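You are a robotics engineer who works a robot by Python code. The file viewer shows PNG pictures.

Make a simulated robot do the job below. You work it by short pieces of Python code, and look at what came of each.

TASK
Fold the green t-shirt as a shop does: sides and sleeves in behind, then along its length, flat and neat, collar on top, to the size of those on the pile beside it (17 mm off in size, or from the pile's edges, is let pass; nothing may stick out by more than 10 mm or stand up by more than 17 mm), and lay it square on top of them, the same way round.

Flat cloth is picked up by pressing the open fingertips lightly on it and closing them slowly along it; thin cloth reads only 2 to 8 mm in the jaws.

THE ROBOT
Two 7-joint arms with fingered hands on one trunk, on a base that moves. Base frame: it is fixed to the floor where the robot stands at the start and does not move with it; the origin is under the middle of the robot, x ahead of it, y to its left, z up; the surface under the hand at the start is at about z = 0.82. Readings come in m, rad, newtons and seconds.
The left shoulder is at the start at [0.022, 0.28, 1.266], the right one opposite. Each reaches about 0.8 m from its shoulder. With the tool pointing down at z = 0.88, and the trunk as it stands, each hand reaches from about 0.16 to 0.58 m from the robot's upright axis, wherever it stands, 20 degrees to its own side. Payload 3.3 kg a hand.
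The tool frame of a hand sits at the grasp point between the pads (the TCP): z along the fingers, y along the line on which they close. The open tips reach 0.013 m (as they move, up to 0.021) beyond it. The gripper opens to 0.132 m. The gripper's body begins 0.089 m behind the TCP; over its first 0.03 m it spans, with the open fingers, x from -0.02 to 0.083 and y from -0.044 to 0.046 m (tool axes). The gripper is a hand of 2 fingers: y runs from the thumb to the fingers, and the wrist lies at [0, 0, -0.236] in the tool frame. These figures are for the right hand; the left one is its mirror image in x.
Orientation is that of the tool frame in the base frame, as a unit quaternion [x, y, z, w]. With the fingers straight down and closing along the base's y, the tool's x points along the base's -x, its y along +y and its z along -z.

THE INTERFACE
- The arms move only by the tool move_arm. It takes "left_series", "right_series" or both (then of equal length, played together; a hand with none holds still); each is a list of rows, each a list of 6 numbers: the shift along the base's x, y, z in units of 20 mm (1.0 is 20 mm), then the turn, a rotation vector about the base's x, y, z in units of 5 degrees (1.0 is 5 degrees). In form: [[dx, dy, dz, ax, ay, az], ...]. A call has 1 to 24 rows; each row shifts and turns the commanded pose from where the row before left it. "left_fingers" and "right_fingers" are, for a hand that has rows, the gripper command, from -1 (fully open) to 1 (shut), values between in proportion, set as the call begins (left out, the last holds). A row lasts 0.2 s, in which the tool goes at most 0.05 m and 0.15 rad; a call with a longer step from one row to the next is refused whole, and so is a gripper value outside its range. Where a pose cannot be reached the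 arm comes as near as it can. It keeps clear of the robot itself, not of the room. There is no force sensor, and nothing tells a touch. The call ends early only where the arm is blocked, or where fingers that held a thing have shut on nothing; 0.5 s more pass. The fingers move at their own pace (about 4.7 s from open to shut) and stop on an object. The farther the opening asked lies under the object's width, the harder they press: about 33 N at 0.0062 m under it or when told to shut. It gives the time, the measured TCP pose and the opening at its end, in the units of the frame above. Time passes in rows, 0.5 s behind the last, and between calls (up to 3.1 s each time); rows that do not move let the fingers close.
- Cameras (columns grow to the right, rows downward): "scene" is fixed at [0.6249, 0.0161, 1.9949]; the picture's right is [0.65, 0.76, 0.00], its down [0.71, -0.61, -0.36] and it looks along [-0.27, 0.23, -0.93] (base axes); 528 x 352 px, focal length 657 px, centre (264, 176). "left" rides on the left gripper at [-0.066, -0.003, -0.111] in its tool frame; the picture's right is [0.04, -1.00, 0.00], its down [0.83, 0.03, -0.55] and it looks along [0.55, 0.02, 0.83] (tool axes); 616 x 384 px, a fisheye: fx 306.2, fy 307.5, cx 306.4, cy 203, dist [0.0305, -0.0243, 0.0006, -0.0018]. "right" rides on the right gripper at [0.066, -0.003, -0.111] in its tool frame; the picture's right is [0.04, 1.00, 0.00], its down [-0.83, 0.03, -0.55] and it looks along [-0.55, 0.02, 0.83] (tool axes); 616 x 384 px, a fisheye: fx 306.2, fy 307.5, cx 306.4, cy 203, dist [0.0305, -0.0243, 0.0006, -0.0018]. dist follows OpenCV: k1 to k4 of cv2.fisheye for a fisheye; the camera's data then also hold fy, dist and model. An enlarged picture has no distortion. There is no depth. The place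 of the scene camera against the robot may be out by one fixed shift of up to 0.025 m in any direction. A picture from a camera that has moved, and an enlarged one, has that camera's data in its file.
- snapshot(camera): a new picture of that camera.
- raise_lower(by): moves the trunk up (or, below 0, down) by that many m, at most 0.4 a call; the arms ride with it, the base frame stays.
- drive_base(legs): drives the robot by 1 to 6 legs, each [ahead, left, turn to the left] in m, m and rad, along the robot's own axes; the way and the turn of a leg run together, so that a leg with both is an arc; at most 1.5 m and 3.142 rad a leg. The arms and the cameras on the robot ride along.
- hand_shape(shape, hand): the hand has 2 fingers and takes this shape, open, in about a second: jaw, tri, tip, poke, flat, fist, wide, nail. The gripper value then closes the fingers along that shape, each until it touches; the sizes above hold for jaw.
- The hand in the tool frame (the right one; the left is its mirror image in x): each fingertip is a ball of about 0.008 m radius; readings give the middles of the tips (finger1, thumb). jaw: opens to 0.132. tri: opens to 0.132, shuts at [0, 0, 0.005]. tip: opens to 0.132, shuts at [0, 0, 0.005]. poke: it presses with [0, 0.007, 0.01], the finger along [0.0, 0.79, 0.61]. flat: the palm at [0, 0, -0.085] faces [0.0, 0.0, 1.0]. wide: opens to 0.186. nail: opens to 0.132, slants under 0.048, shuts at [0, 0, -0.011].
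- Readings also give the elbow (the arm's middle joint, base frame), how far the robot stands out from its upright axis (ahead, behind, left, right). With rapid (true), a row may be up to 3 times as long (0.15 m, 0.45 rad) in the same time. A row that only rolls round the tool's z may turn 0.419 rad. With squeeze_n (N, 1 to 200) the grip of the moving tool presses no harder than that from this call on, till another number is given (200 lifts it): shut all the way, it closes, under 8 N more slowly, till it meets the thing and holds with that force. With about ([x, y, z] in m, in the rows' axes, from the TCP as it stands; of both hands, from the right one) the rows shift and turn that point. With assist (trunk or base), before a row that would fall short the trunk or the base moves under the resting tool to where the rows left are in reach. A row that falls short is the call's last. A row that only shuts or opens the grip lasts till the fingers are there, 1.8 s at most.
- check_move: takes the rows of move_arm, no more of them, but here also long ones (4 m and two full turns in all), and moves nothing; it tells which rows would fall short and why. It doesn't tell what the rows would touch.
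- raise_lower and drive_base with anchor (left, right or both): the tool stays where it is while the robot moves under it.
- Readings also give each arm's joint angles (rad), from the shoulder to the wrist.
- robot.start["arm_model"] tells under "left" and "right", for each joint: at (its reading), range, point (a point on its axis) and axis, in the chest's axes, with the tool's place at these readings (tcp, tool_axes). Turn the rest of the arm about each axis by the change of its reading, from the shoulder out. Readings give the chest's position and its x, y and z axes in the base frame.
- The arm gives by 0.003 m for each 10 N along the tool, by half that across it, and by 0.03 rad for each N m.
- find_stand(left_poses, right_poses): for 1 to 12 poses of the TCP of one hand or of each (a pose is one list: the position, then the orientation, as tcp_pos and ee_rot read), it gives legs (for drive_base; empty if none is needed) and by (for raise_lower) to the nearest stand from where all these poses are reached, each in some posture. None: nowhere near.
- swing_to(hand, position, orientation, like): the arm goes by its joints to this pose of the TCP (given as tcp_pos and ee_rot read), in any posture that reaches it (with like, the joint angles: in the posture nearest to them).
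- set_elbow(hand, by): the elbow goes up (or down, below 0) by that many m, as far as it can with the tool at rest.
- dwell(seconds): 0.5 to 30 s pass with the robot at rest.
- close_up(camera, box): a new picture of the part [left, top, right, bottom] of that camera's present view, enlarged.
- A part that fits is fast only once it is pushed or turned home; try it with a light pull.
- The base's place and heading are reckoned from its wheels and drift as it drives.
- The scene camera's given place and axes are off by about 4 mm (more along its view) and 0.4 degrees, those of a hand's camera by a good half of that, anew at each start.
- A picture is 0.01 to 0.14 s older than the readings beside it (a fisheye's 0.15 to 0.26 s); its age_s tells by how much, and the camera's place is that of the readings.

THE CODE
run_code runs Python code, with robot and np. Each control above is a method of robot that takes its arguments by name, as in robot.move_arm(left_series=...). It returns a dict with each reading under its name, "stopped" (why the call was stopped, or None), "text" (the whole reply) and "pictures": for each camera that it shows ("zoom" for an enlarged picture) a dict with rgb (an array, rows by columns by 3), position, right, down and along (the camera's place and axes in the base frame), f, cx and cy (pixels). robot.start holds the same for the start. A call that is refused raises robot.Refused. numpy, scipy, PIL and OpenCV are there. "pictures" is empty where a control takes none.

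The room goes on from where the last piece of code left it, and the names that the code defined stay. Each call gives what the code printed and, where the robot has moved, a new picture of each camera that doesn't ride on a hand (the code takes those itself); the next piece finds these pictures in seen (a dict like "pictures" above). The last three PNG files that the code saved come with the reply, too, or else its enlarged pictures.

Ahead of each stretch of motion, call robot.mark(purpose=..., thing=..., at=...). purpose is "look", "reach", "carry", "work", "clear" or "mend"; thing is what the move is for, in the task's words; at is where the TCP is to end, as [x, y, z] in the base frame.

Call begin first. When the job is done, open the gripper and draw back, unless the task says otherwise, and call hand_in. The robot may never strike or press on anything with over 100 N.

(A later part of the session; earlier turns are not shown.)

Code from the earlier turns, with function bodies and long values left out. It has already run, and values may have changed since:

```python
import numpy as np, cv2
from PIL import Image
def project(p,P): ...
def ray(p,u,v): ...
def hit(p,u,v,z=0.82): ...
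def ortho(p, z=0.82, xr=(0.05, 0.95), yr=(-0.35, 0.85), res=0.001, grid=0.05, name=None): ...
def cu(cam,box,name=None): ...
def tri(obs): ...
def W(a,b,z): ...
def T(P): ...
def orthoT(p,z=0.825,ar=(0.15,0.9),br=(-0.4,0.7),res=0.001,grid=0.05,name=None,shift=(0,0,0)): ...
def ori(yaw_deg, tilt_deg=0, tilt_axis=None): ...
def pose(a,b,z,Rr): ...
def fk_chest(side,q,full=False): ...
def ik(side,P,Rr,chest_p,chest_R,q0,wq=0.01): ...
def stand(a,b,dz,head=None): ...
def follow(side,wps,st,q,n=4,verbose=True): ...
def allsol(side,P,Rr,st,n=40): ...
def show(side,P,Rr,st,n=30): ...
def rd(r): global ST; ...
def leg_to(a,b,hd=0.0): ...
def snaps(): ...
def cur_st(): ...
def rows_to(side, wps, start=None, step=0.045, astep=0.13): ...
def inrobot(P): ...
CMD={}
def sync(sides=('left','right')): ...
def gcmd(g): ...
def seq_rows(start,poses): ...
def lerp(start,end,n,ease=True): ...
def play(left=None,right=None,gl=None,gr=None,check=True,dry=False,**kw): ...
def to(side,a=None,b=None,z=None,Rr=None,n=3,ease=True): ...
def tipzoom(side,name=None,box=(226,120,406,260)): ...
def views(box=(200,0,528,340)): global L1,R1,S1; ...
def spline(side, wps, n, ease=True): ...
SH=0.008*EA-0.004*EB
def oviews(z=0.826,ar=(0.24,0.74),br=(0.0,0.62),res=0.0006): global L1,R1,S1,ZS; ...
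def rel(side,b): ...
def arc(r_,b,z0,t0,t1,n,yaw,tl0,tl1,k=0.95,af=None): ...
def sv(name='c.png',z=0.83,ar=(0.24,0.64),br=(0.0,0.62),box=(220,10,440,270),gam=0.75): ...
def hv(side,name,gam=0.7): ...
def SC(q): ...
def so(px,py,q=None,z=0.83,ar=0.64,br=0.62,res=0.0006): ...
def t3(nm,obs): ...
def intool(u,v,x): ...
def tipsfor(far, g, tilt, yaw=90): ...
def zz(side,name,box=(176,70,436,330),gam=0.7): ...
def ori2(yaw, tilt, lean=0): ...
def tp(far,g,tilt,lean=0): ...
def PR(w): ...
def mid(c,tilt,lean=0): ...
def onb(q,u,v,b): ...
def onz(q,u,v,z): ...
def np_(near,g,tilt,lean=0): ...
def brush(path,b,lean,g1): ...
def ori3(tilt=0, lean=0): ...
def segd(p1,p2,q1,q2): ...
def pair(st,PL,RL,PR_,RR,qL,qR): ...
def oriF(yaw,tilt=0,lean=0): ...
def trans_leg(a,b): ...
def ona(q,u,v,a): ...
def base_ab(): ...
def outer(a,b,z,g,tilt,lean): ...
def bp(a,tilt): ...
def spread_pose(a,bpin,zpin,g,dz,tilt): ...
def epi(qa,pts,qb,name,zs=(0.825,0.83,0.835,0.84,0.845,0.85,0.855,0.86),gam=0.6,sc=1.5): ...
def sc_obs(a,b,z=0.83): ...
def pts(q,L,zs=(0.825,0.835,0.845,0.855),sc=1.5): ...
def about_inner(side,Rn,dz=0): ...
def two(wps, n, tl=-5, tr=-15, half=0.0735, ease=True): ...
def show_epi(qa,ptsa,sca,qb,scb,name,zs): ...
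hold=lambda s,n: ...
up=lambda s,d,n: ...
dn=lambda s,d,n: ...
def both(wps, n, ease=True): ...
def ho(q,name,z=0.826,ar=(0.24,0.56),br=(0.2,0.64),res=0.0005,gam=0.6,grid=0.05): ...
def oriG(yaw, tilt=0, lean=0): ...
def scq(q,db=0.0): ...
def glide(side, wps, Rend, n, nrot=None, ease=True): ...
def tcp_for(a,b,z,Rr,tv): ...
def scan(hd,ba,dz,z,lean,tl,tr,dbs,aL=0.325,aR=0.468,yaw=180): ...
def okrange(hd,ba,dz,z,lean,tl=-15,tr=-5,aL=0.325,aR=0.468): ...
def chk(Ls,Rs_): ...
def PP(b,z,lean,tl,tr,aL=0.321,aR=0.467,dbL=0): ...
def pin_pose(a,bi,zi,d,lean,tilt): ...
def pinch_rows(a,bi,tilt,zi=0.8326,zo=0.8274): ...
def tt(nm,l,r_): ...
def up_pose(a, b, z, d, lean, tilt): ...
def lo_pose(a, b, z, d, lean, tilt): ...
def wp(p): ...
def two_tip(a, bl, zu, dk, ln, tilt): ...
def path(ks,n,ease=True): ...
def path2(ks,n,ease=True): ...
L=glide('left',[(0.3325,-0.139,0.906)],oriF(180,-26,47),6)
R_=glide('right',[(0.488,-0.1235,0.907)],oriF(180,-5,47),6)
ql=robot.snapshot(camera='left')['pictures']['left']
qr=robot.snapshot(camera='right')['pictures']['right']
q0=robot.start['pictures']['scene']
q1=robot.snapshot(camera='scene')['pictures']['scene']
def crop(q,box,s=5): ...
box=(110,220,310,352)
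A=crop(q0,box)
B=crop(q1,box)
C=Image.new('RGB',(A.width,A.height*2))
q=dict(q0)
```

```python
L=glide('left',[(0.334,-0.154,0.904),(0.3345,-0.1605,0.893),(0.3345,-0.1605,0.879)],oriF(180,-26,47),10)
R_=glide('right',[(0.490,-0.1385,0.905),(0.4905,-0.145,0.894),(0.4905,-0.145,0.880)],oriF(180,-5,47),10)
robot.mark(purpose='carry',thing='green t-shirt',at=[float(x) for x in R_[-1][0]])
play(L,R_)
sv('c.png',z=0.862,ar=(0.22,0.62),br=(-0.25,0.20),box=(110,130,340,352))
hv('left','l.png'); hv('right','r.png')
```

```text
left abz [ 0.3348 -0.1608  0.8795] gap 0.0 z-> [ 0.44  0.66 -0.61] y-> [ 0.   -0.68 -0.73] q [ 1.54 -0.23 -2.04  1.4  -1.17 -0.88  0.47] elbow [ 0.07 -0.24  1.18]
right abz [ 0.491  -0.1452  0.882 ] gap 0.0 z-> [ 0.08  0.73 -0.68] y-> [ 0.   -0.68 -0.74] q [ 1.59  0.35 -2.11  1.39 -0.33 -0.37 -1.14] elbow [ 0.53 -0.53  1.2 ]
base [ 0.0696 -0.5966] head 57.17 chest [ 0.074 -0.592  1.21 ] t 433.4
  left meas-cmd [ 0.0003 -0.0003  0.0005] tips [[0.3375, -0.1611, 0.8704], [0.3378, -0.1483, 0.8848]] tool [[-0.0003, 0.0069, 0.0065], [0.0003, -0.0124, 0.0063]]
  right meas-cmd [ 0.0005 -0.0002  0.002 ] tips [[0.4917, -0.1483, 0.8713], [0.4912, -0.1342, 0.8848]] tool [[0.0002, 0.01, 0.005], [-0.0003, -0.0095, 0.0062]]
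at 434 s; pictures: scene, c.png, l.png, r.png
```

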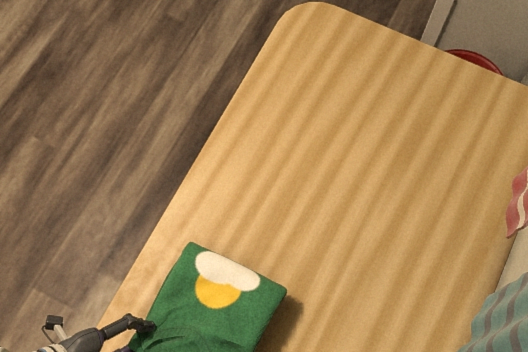

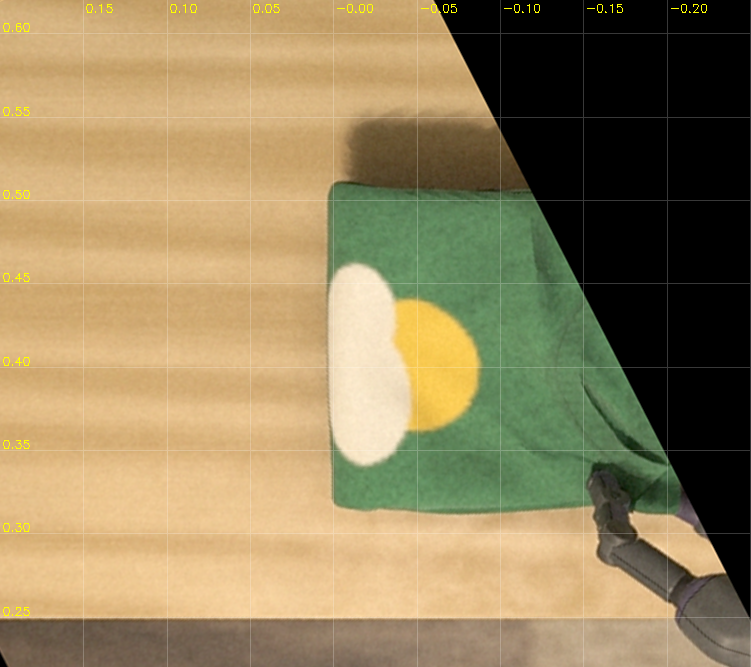

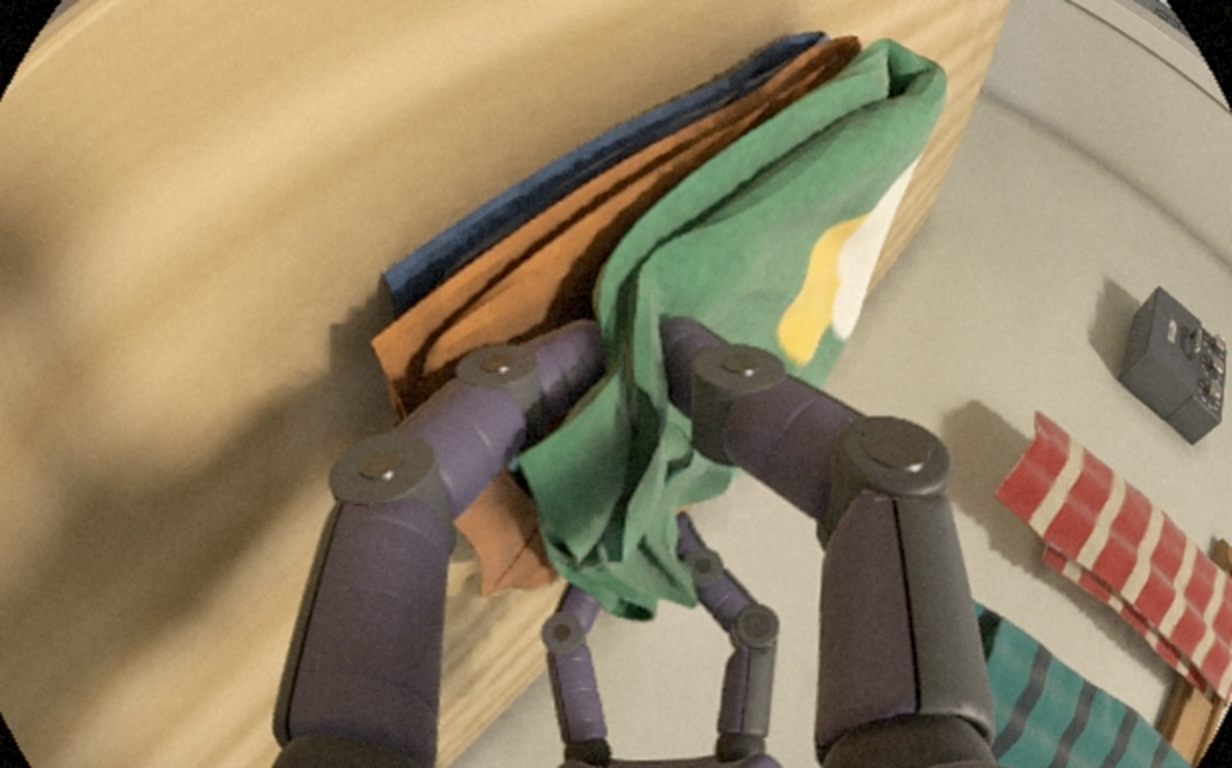

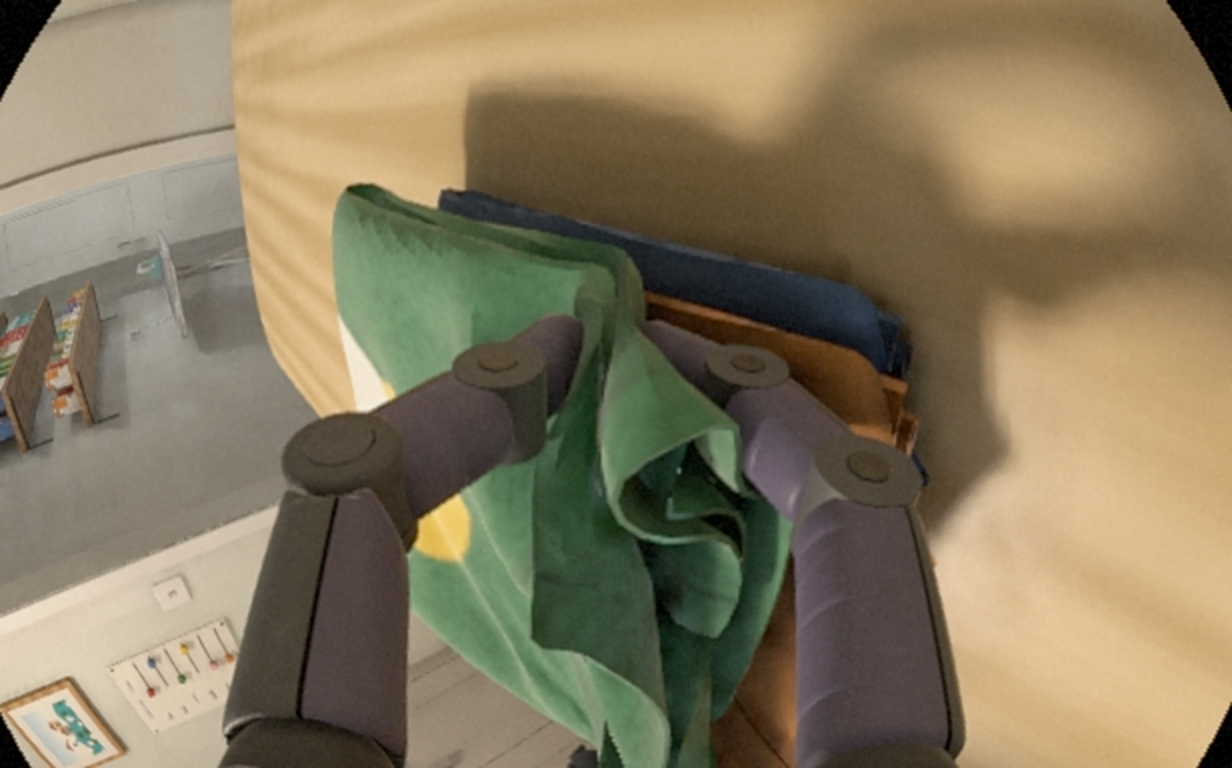

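```python
zl=zz('left','l.png',box=(220,170,380,330),gam=0.6)
zr=zz('right','r.png',box=(240,174,450,384),gam=0.55)
ql=robot.snapshot(camera='left')['pictures']['left']; qr=robot.snapshot(camera='right')['pictures']['right']
for nm,u,v in [('pile near fold corner',856,38),('blue near fold',822,32),('green near fold lo',885,40),('green near fold up',944,68),('pile near hem corner',372,343),('blue near hem',384,274),('pile far tip',482,596)]:
    print(nm,[onz(ql,u/2,v/2,z).tolist() for z in (0.83,0.84,0.85,0.86,0.87)])
for nm,u,v in [('blue far fold',442,192),('green far fold',352,185),('pile far shoulder',872,365),('pile far hem',906,383),('blue hem',900,322)]:
    print(nm,[onz(qr,u/2,v/2,z).tolist() for z in (0.83,0.84,0.85,0.86,0.87)])
```

```text
pile near fold corner [[0.3507, 0.0665, 0.83], [0.3382, 0.0387, 0.84], [0.3257, 0.011, 0.85], [0.3132, -0.0167, 0.86], [0.3007, -0.0445, 0.87]]
blue near fold [[0.3352, 0.0242, 0.83], [0.3243, 0.0007, 0.84], [0.3133, -0.0228, 0.85], [0.3024, -0.0463, 0.86], [0.2914, -0.0698, 0.87]]
green near fold lo [[0.3653, 0.1128, 0.83], [0.3513, 0.0804, 0.84], [0.3374, 0.0481, 0.85], [0.3234, 0.0157, 0.86], [0.3094, -0.0167, 0.87]]
green near fold up [[0.4438, 0.2942, 0.83], [0.4219, 0.2436, 0.84], [0.4001, 0.1931, 0.85], [0.3783, 0.1425, 0.86], [0.3564, 0.092, 0.87]]
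pile near hem corner [[0.3348, -0.19, 0.83], [0.3239, -0.192, 0.84], [0.313, -0.194, 0.85], [0.302, -0.1961, 0.86], [0.2911, -0.1981, 0.87]]
blue near hem [[0.3196, -0.1799, 0.83], [0.3102, -0.1829, 0.84], [0.3008, -0.186, 0.85], [0.2914, -0.189, 0.86], [0.282, -0.1921, 0.87]]
pile far tip [[0.5227, -0.2116, 0.83], [0.493, -0.2115, 0.84], [0.4632, -0.2114, 0.85], [0.4335, -0.2112, 0.86], [0.4037, -0.2111, 0.87]]
blue far fold [[0.5032, 0.0243, 0.83], [0.5065, 0.0051, 0.84], [0.5098, -0.0141, 0.85], [0.5131, -0.0332, 0.86], [0.5164, -0.0524, 0.87]]
green far fold [[0.4953, 0.1465, 0.83], [0.4992, 0.1181, 0.84], [0.5031, 0.0896, 0.85], [0.507, 0.0612, 0.86], [0.5109, 0.0327, 0.87]]
pile far shoulder [[0.4921, -0.1805, 0.83], [0.4963, -0.1841, 0.84], [0.5004, -0.1878, 0.85], [0.5046, -0.1914, 0.86], [0.5087, -0.195, 0.87]]
pile far hem [[0.4912, -0.1899, 0.83], [0.4954, -0.1928, 0.84], [0.4996, -0.1957, 0.85], [0.5038, -0.1987, 0.86], [0.508, -0.2016, 0.87]]
blue hem [[0.5046, -0.1849, 0.83], [0.5078, -0.1882, 0.84], [0.511, -0.1915, 0.85], [0.5142, -0.1948, 0.86], [0.5174, -0.1981, 0.87]]
at 434 s; pictures: l.png, r.png
```

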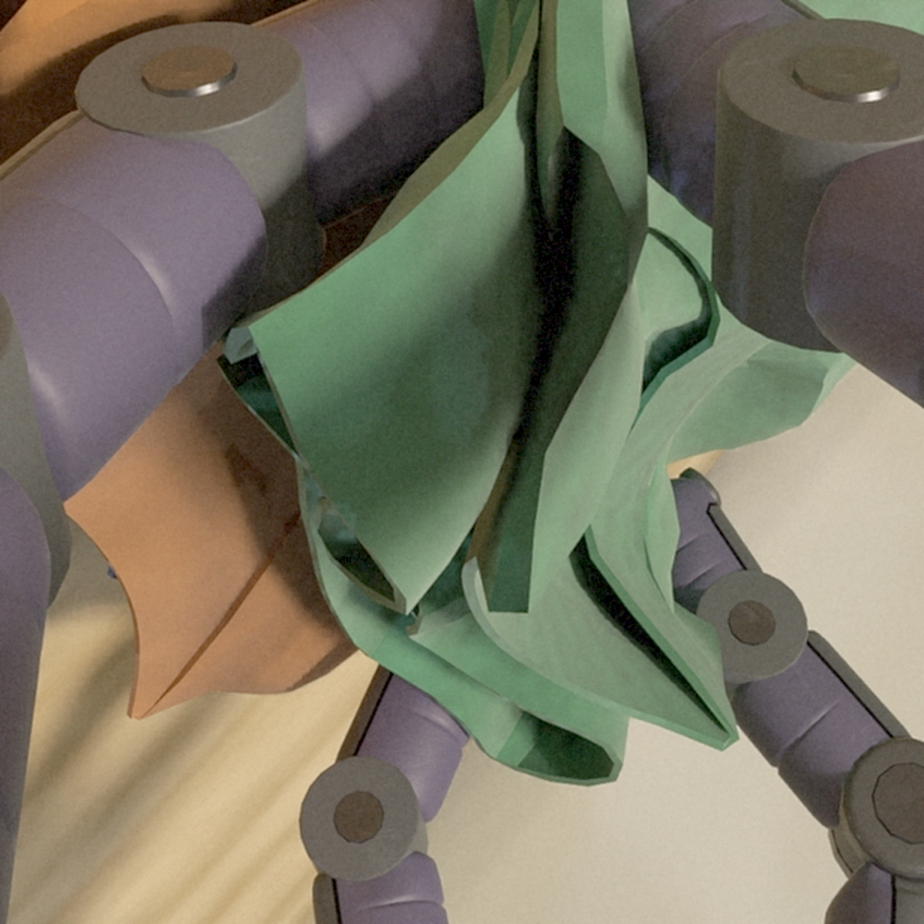

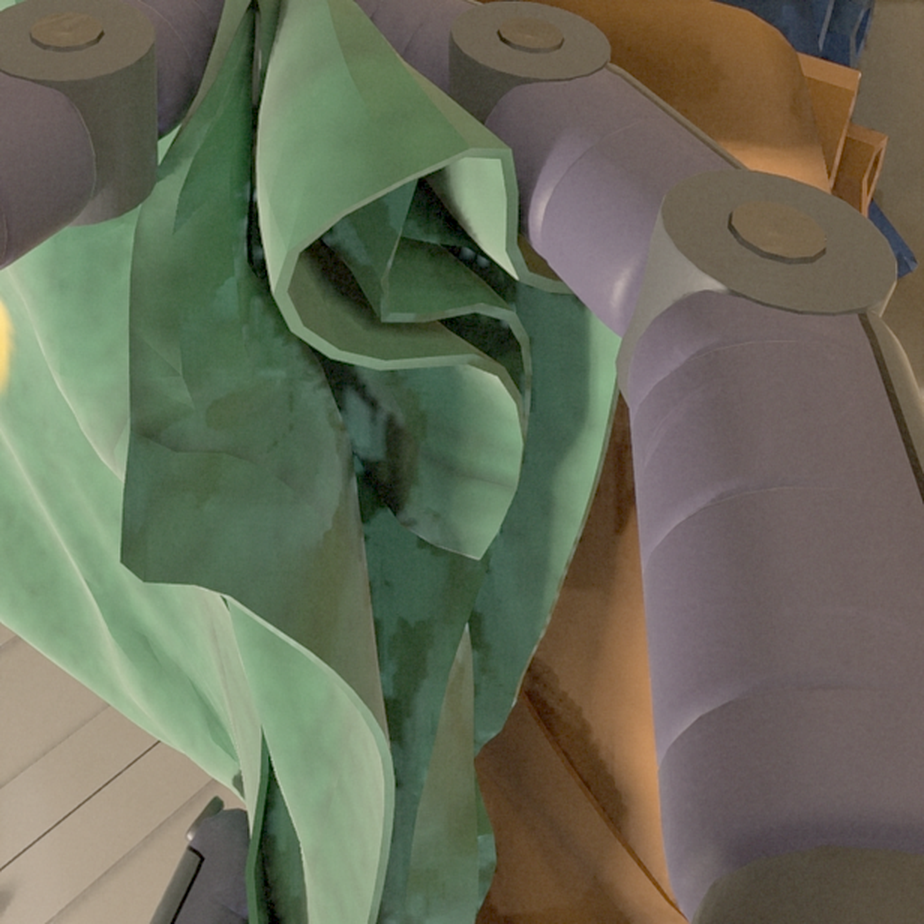

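```python
sync()
tl=T(CMD['left'][0]); tr=T(CMD['right'][0])
RL=oriF(180,-26,47); RR=oriF(180,-5,47)
dy=np.array([0,0.68,0.73])*0.012+np.array([0,0,0.003])
l1=tl+dy; r1=tr+dy
L=lerp(CMD['left'],(W(*l1),RL),3,ease=False); R_=lerp(CMD['right'],(W(*r1),RR),3,ease=False)
L+= [L[-1]]; R_+=[R_[-1]]
l2=l1+np.array([-0.034,-0.05,0.003]); r2=r1+np.array([0.026,-0.06,0.003])
L+=lerp(L[-1],(W(*l2),RL),9); R_+=lerp(R_[-1],(W(*r2),RR),9)
print(l2,r2,chk(L,R_))
```

```text
[ 0.30083356 -0.20261939  0.89426   ] [ 0.51703355 -0.19702406  0.89676   ] OK
at 434 s; pictures: scene
```

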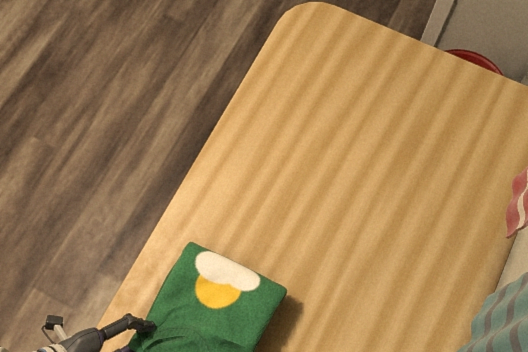

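```python
robot.mark(purpose='clear',thing='green t-shirt',at=[float(x) for x in R_[-1][0]])
Lall,Rall=L,R_
play(L[:8],R_[:8],gl=0.026,gr=0.026)
sv('c.png',z=0.862,ar=(0.22,0.62),br=(-0.25,0.20),box=(110,130,340,352))
hv('left','l.png'); hv('right','r.png')
```

```text
left abz [ 0.3202 -0.1742  0.8931] gap 0.0262 z-> [ 0.44  0.65 -0.62] y-> [-0.   -0.69 -0.73] q [ 1.56 -0.22 -1.98  1.5  -1.33 -0.9   0.6 ] elbow [ 0.07 -0.24  1.19]
right abz [ 0.5018 -0.1632  0.8942] gap 0.0257 z-> [ 0.09  0.73 -0.68] y-> [-0.   -0.68 -0.73] q [ 1.63  0.42 -2.11  1.49 -0.36 -0.39 -1.14] elbow [ 0.55 -0.55  1.21]
base [ 0.0696 -0.5966] head 57.17 chest [ 0.075 -0.592  1.21 ] t 435.6
  left meas-cmd [ 0.     -0.0001  0.0005] tips [[0.3222, -0.1857, 0.875], [0.3231, -0.1559, 0.9056]] tool [[0.0, 0.021, 0.0046], [0.0004, -0.0217, 0.0055]]
  right meas-cmd [-0.0004 -0.0003 -0.0009] tips [[0.5021, -0.1726, 0.8759], [0.5023, -0.1448, 0.9069]] tool [[-0.0002, 0.0198, 0.0057], [0.0, -0.0219, 0.0048]]
at 436 s; pictures: scene, c.png, l.png, r.png
```

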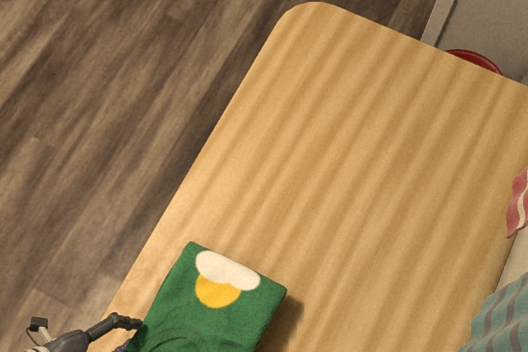

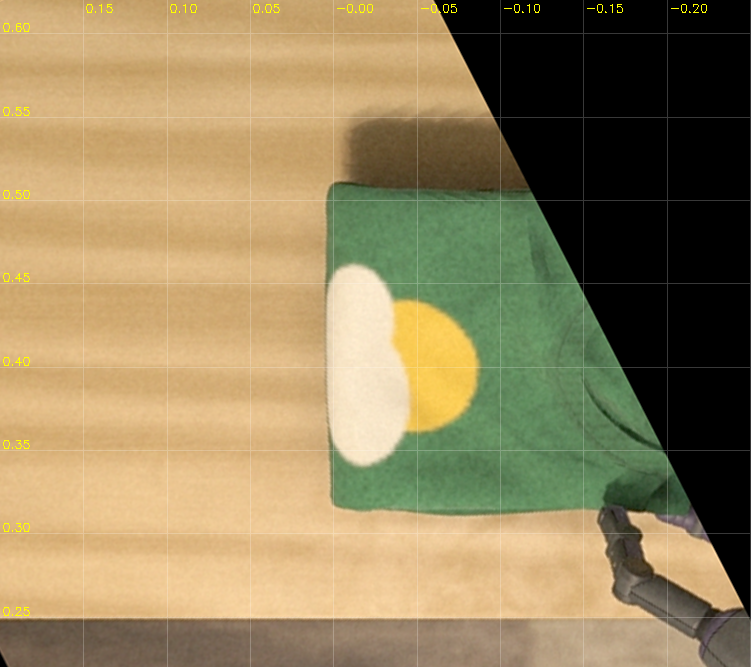

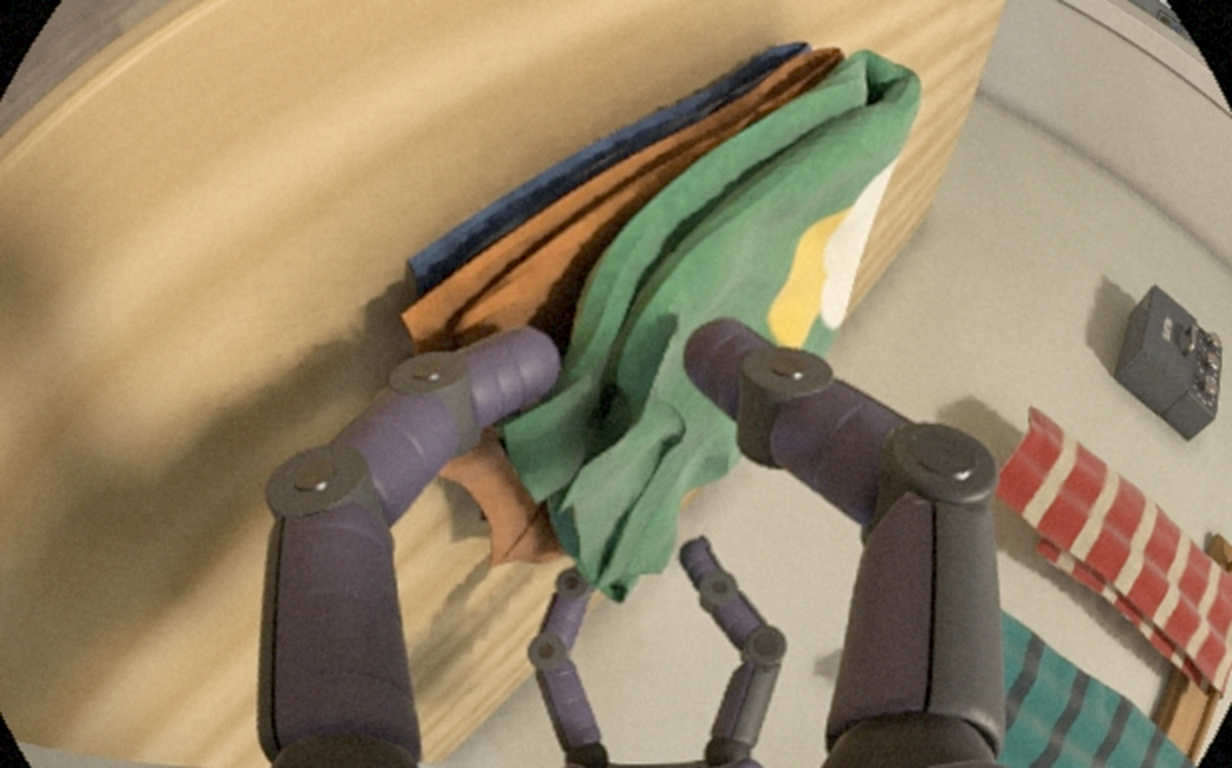

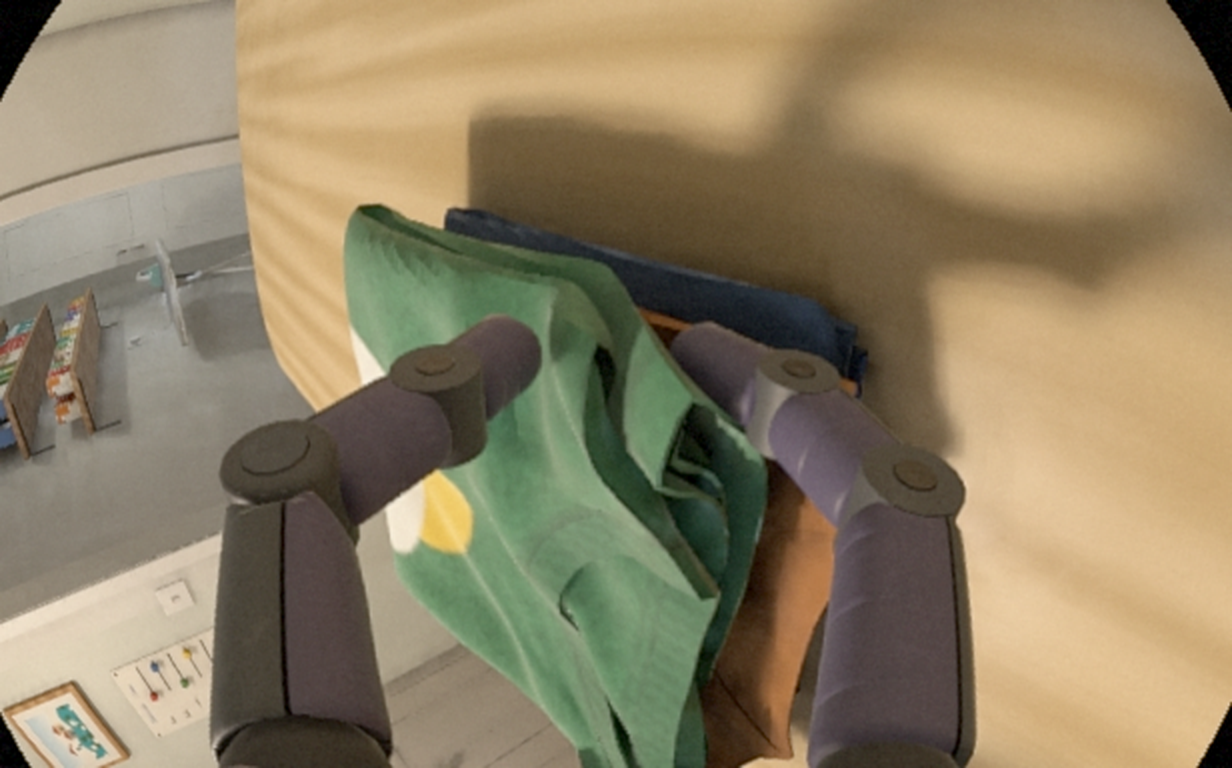

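```python
play(lerp(CMD['left'],Lall[-1],5),lerp(CMD['right'],Rall[-1],5))
sv('c.png',z=0.866,ar=(0.22,0.62),br=(-0.25,0.20),box=(110,130,340,352))
hv('left','l.png'); hv('right','r.png')
```

```text
left abz [ 0.3004 -0.2029  0.8939] gap 0.0262 z-> [ 0.43  0.65 -0.62] y-> [-0.01 -0.69 -0.73] q [ 0.8   0.01 -1.13  1.7  -1.09 -1.68 -0.56] elbow [-0.02 -0.26  1.01]
right abz [ 0.5173 -0.1968  0.895 ] gap 0.0257 z-> [ 0.09  0.73 -0.68] y-> [-0.   -0.68 -0.73] q [ 1.66  0.55 -2.13  1.62 -0.33 -0.43 -1.18] elbow [ 0.57 -0.58  1.21]
base [ 0.0696 -0.5966] head 57.17 chest [ 0.074 -0.592  1.21 ] t 438.2
  left meas-cmd [-0.0005 -0.0003 -0.0004] tips [[0.3022, -0.2143, 0.8758], [0.3032, -0.1846, 0.9064]] tool [[0.0, 0.021, 0.0046], [0.0004, -0.0217, 0.0055]]
  right meas-cmd [ 0.0003  0.0002 -0.0018] tips [[0.5176, -0.2062, 0.8767], [0.5178, -0.1784, 0.9077]] tool [[-0.0002, 0.0198, 0.0057], [0.0, -0.0219, 0.0048]]
at 438 s; pictures: scene, c.png, l.png, r.png
```

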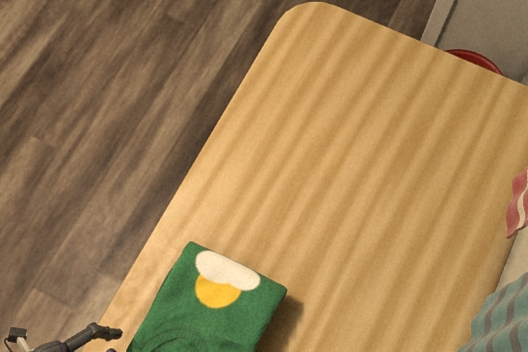

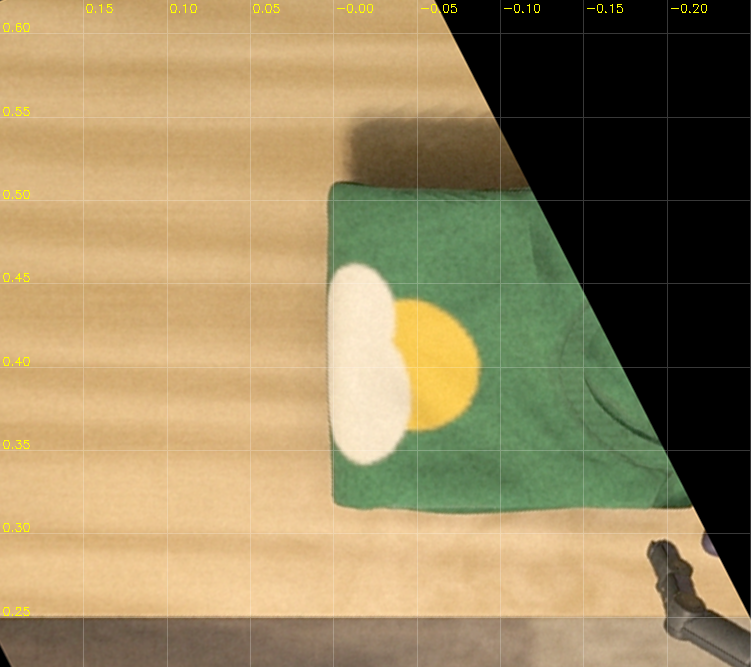

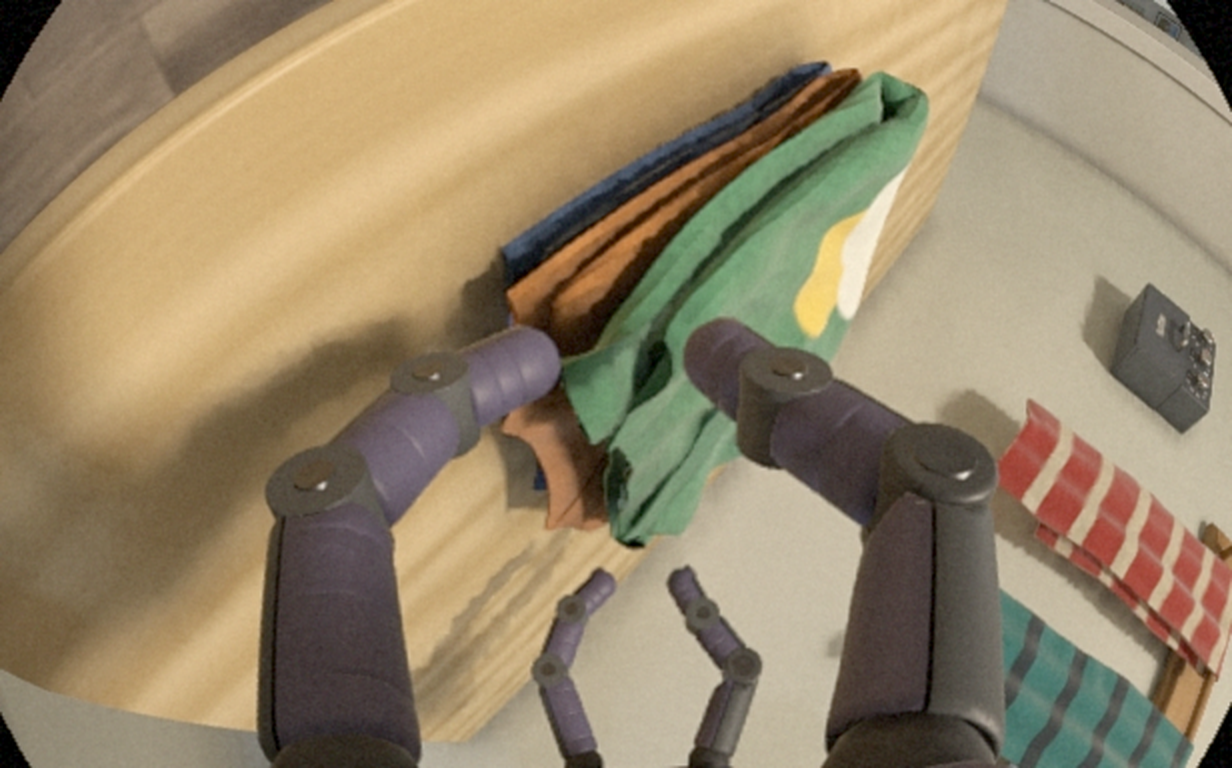

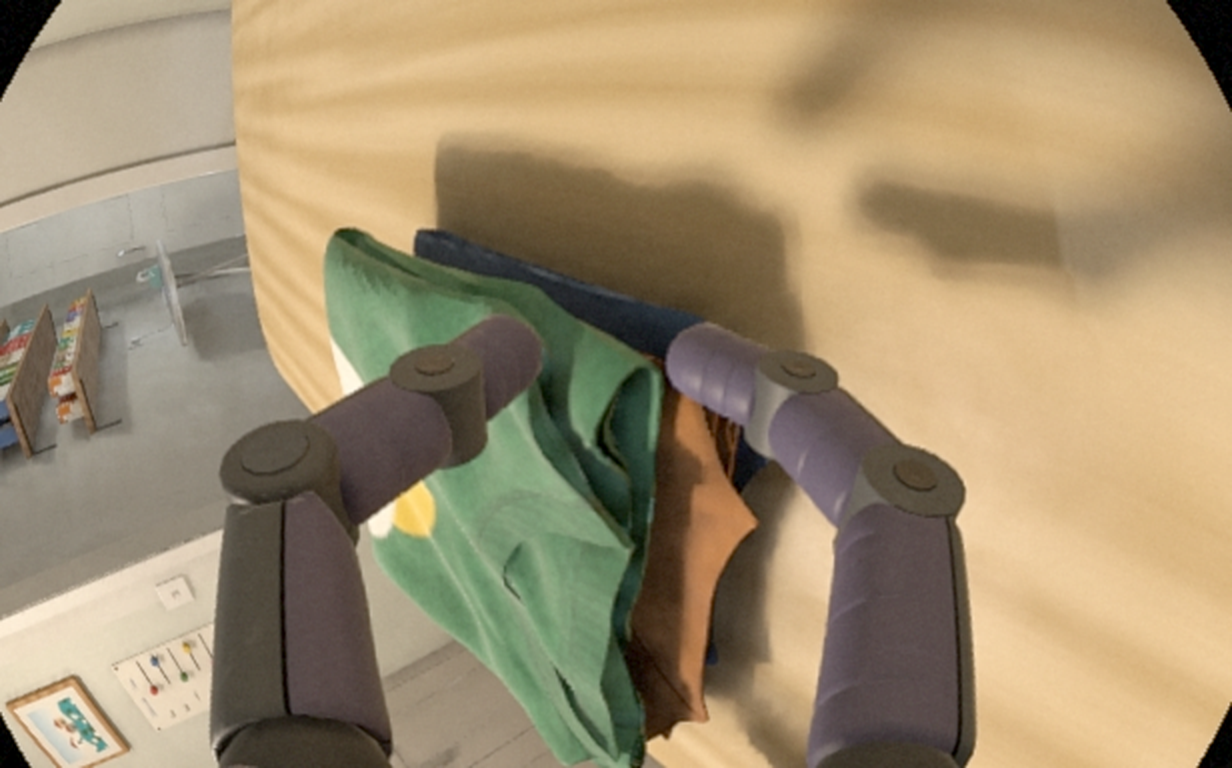

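```python
zl=zz('left','l.png',box=(235,125,395,285),gam=0.6)
zr=zz('right','r.png',box=(200,164,420,384),gam=0.55)
```

```text
at 438 s; pictures: l.png, r.png
```

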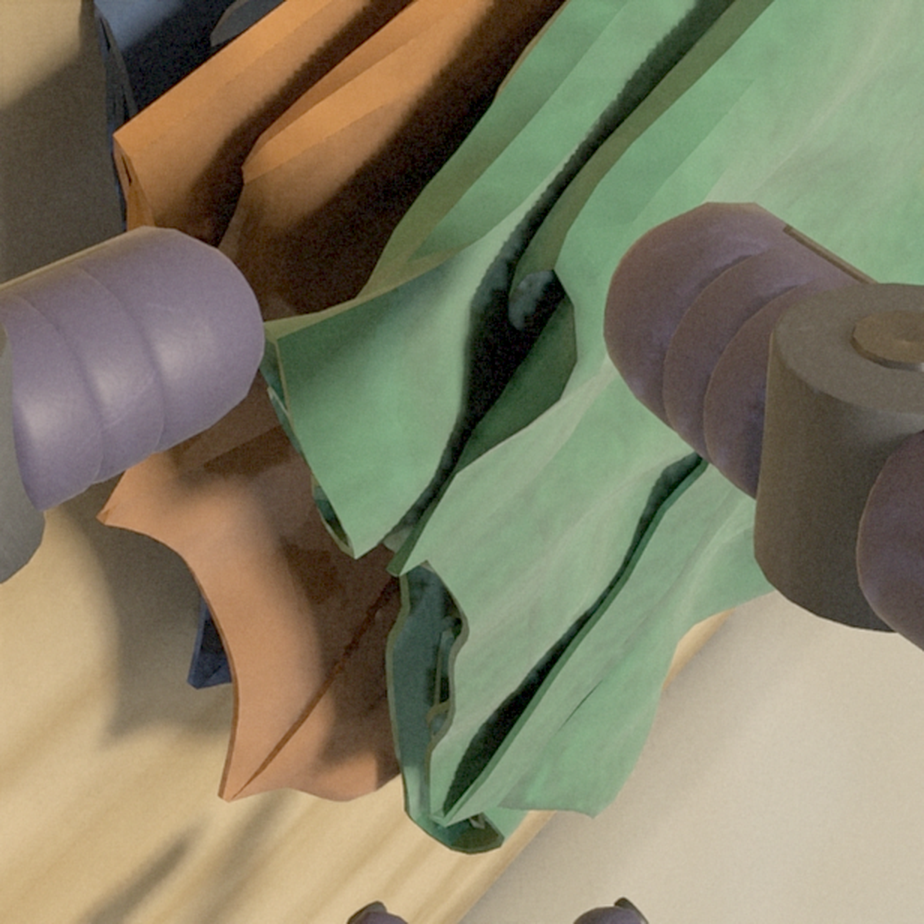

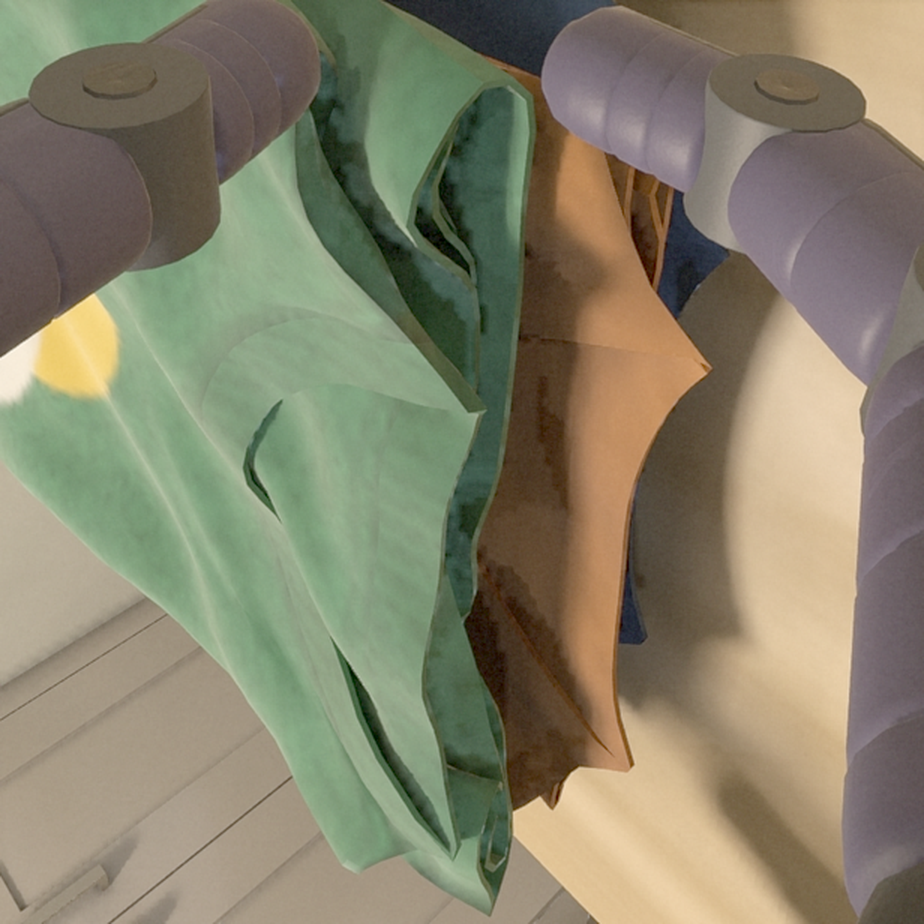

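```python
tt('orange near tip',(100,518),(632,768))
tt('orange far tip',(222,798),(710,368))
tt('green near tip',(400,572),(453,857))
tt('green far tip',(443,820),(483,410))
tt('green near shoulder',(577,360),(358,870))
tt('green far shoulder',(600,812),(297,190))
tt('green near hem corner',(278,338),(492,915))
tt('green near hem corner b',(355,557),(492,915))
tt('green near hem corner c',(278,338),(512,830))
tt('green far hem corner',(500,848),(412,225))
tt('green far hem corner b',(465,853),(525,90))
tt('orange near hem',(113,138),(555,808))
epi(zl,[(278,338),(355,557),(577,360),(600,812),(500,848),(410,815)],zr,'r2.png',zs=(0.86,0.865,0.87,0.875,0.88,0.885,0.89,0.895,0.9),gam=0.55)
```

```text
orange near tip [ 0.3622 -0.2131  0.851 ] [0.0007 0.0007]
orange far tip [ 0.463  -0.2122  0.8501] [0.0009 0.0009]
green near tip [ 0.3528 -0.1982  0.8855] [0.0003 0.0003]
green far tip [ 0.4584 -0.1919  0.8808] [0.0015 0.0015]
green near shoulder [ 0.3288 -0.178   0.8921] [0. 0.]
green far shoulder [ 0.4898 -0.1641  0.8939] [0.0009 0.0009]
green near hem corner [ 0.3187 -0.1997  0.8736] [0.0005 0.0005]
green near hem corner b [ 0.3414 -0.2053  0.884 ] [0.0023 0.0023]
green near hem corner c [ 0.3331 -0.1945  0.8648] [0.0015 0.0015]
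green far hem corner [ 0.4885 -0.1811  0.8854] [0.0003 0.0003]
green far hem corner b [ 0.5083 -0.1849  0.8742] [0.0048 0.0048]
orange near hem [ 0.3176 -0.1934  0.8454] [0.0001 0.0001]
0 [(0.86, [0.343, -0.189]), (0.87, [0.326, -0.196]), (0.88, [0.308, -0.204]), (0.89, [0.29, -0.211]), (0.9, [0.273, -0.219])]
1 [(0.86, [0.404, -0.183]), (0.87, [0.38, -0.191]), (0.88, [0.355, -0.199]), (0.89, [0.33, -0.207]), (0.9, [0.305, -0.215])]
2 [(0.86, [0.411, -0.133]), (0.87, [0.385, -0.147]), (0.88, [0.36, -0.161]), (0.89, [0.334, -0.175]), (0.9, [0.309, -0.189])]
3 [(0.86, [0.692, -0.103]), (0.87, [0.633, -0.121]), (0.88, [0.575, -0.138]), (0.89, [0.517, -0.156]), (0.9, [0.458, -0.173])]
4 [(0.86, [0.615, -0.15]), (0.87, [0.566, -0.162]), (0.88, [0.517, -0.174]), (0.89, [0.467, -0.186]), (0.9, [0.418, -0.198])]
5 [(0.86, [0.526, -0.179]), (0.87, [0.487, -0.187]), (0.88, [0.448, -0.196]), (0.89, [0.409, -0.205]), (0.9, [0.37, -0.213])]
at 438 s; pictures: r2.png
```

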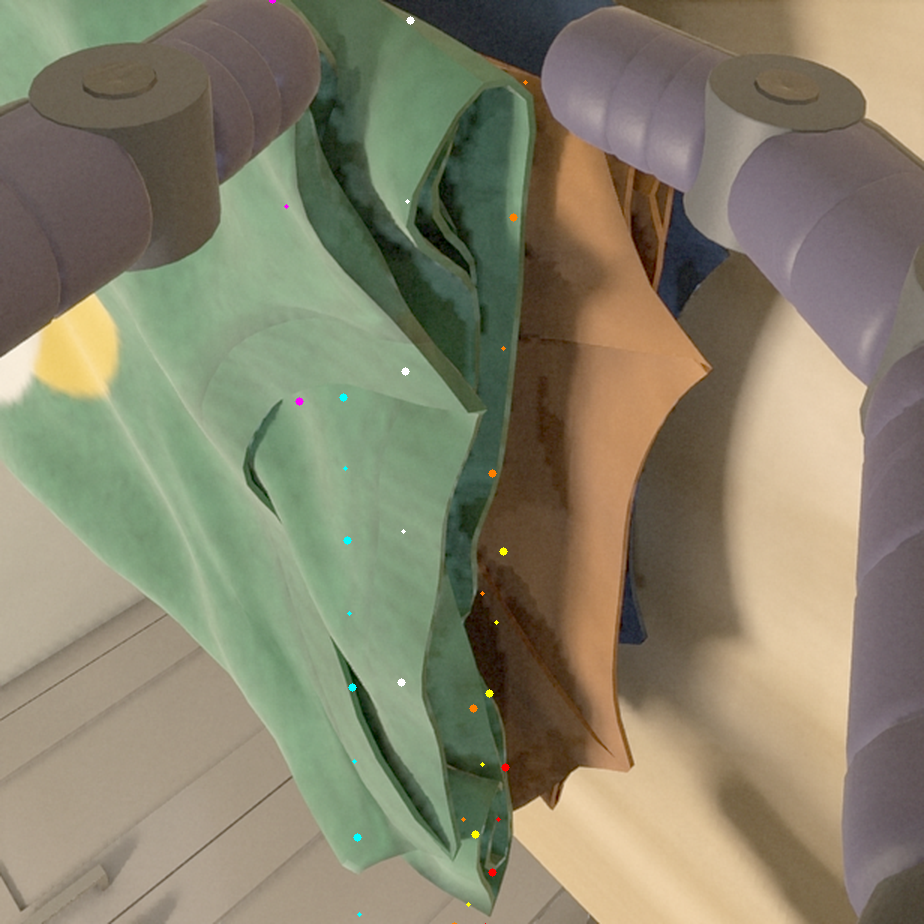

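```python
sync()
def f1path(side,pts_,d,lean,tilt,n):
    Rr=oriF(180,tilt,lean)
    w=[tuple(T(up_pose(a,b,z,d,lean,tilt)[0])) for a,b,z in pts_]
    return glide(side,w,Rr,n)
D=0.049
L=f1path('left',[(0.309,-0.214,0.895),(0.331,-0.198,0.898),(0.333,-0.1955,0.886),(0.333,-0.1955,0.873)],D,47,-26,10)
R_=f1path('right',[(0.513,-0.203,0.896),(0.488,-0.183,0.900),(0.485,-0.180,0.888),(0.485,-0.180,0.875)],D,47,-5,10)
print(chk(L,R_))
robot.mark(purpose='reach',thing="green t-shirt's shoulders",at=[float(x) for x in R_[-1][0]])
play(L,R_,gl=0.032,gr=0.032)
zl=zz('left','l.png',box=(225,115,405,295),gam=0.6)
zr=zz('right','r.png',box=(200,130,420,350),gam=0.55)
```

```text
OK
left abz [ 0.3303 -0.1822  0.894 ] gap 0.0314 z-> [ 0.44  0.66 -0.61] y-> [-0.   -0.68 -0.73] q [ 0.98 -0.01 -1.27  1.54 -0.99 -1.52 -0.51] elbow [-0.   -0.24  1.05]
right abz [ 0.4842 -0.167   0.8972] gap 0.0312 z-> [ 0.09  0.73 -0.68] y-> [-0.   -0.68 -0.73] q [ 1.65  0.41 -2.11  1.54 -0.39 -0.45 -1.09] elbow [ 0.55 -0.54  1.21]
base [ 0.0696 -0.5966] head 57.17 chest [ 0.074 -0.592  1.21 ] t 440.7
  left meas-cmd [-0.0005 -0.0001  0.    ] tips [[0.3318, -0.196, 0.8726], [0.3328, -0.1617, 0.9087]] tool [[-0.0006, 0.0251, 0.0047], [0.0001, -0.0247, 0.0056]]
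  right meas-cmd [-0.0003 -0.0001  0.0009] tips [[0.4843, -0.18, 0.8763], [0.4845, -0.1459, 0.912]] tool [[-0.0003, 0.0241, 0.0048], [-0.0003, -0.0252, 0.0053]]
at 441 s; pictures: scene, l.png, r.png
```

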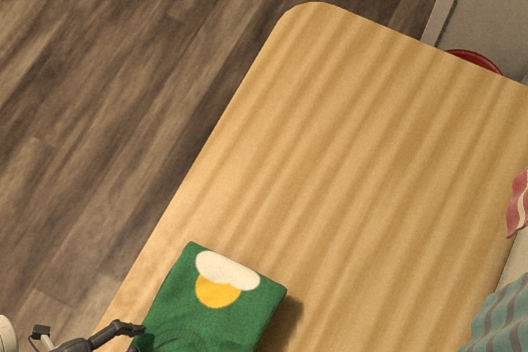

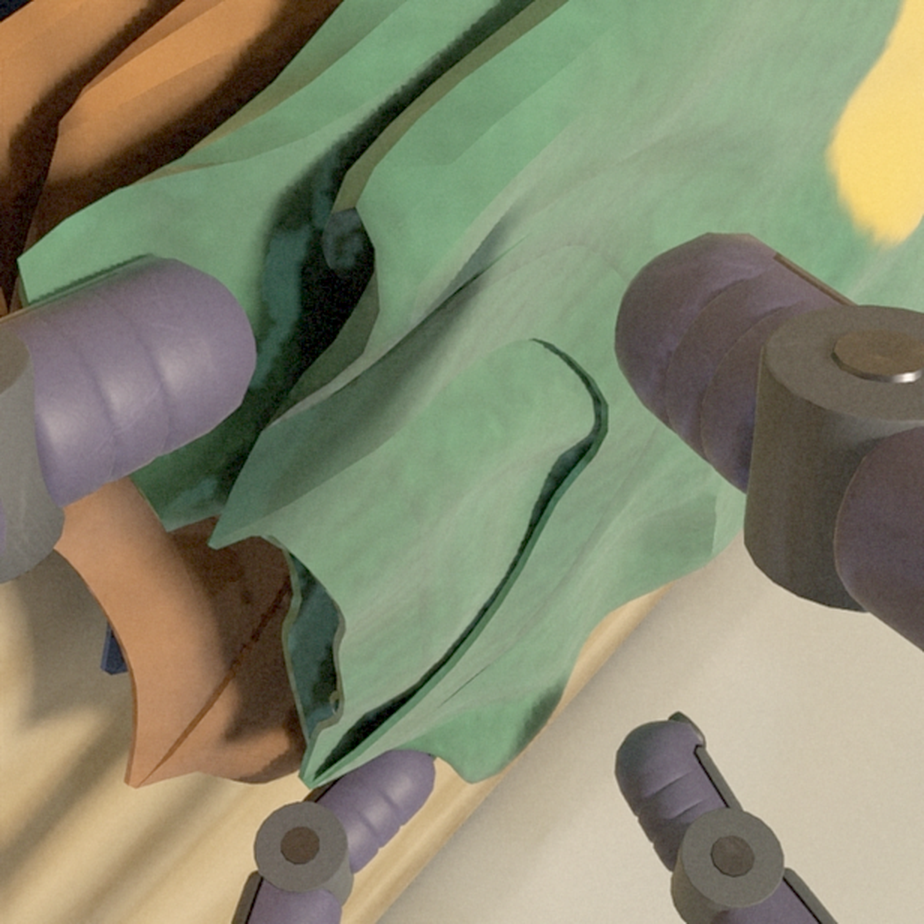

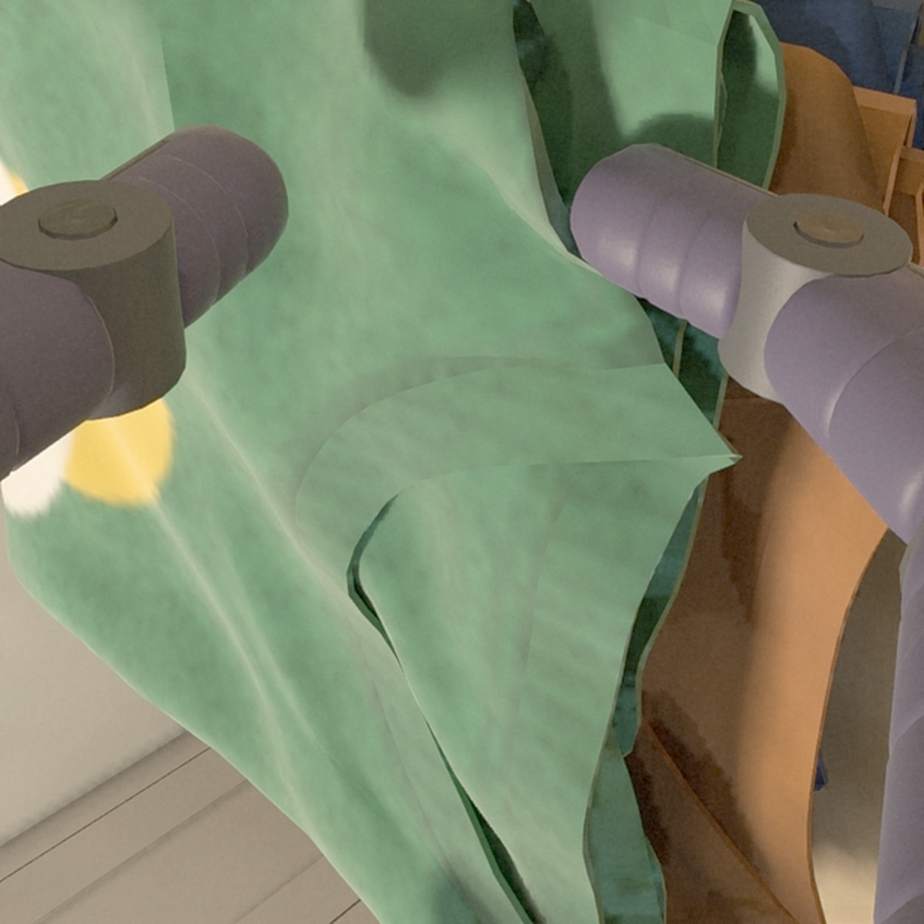

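```python
zl0=zl; zr0=zr
tt('green far tip',(307,783),(740,458))
tt('far shoulder?',(480,780),(525,90))
tt('far shoulder? b',(480,780),(565,250))
zr=zz('right','r.png',box=(250,264,370,384),gam=0.55)
epi(zl0,[(480,780),(307,783),(435,755)],zr0,'r2.png',zs=(0.865,0.87,0.875,0.88,0.885,0.89,0.895),gam=0.55)
hv('right','r3.png')
```

```text
green far tip [ 0.4581 -0.1938  0.8734] [0.0014 0.0014]
far shoulder? [ 0.4987 -0.1647  0.8853] [0.0018 0.0018]
far shoulder? b [ 0.4816 -0.171   0.8873] [0.0044 0.0044]
0 [(0.865, [0.6, -0.138]), (0.875, [0.553, -0.15]), (0.885, [0.506, -0.162]), (0.895, [0.458, -0.173])]
1 [(0.865, [0.488, -0.187]), (0.875, [0.455, -0.193]), (0.885, [0.422, -0.199]), (0.895, [0.388, -0.204])]
2 [(0.865, [0.546, -0.154]), (0.875, [0.505, -0.164]), (0.885, [0.465, -0.173]), (0.895, [0.424, -0.183])]
at 441 s; pictures: r.png, r2.png, r3.png
```

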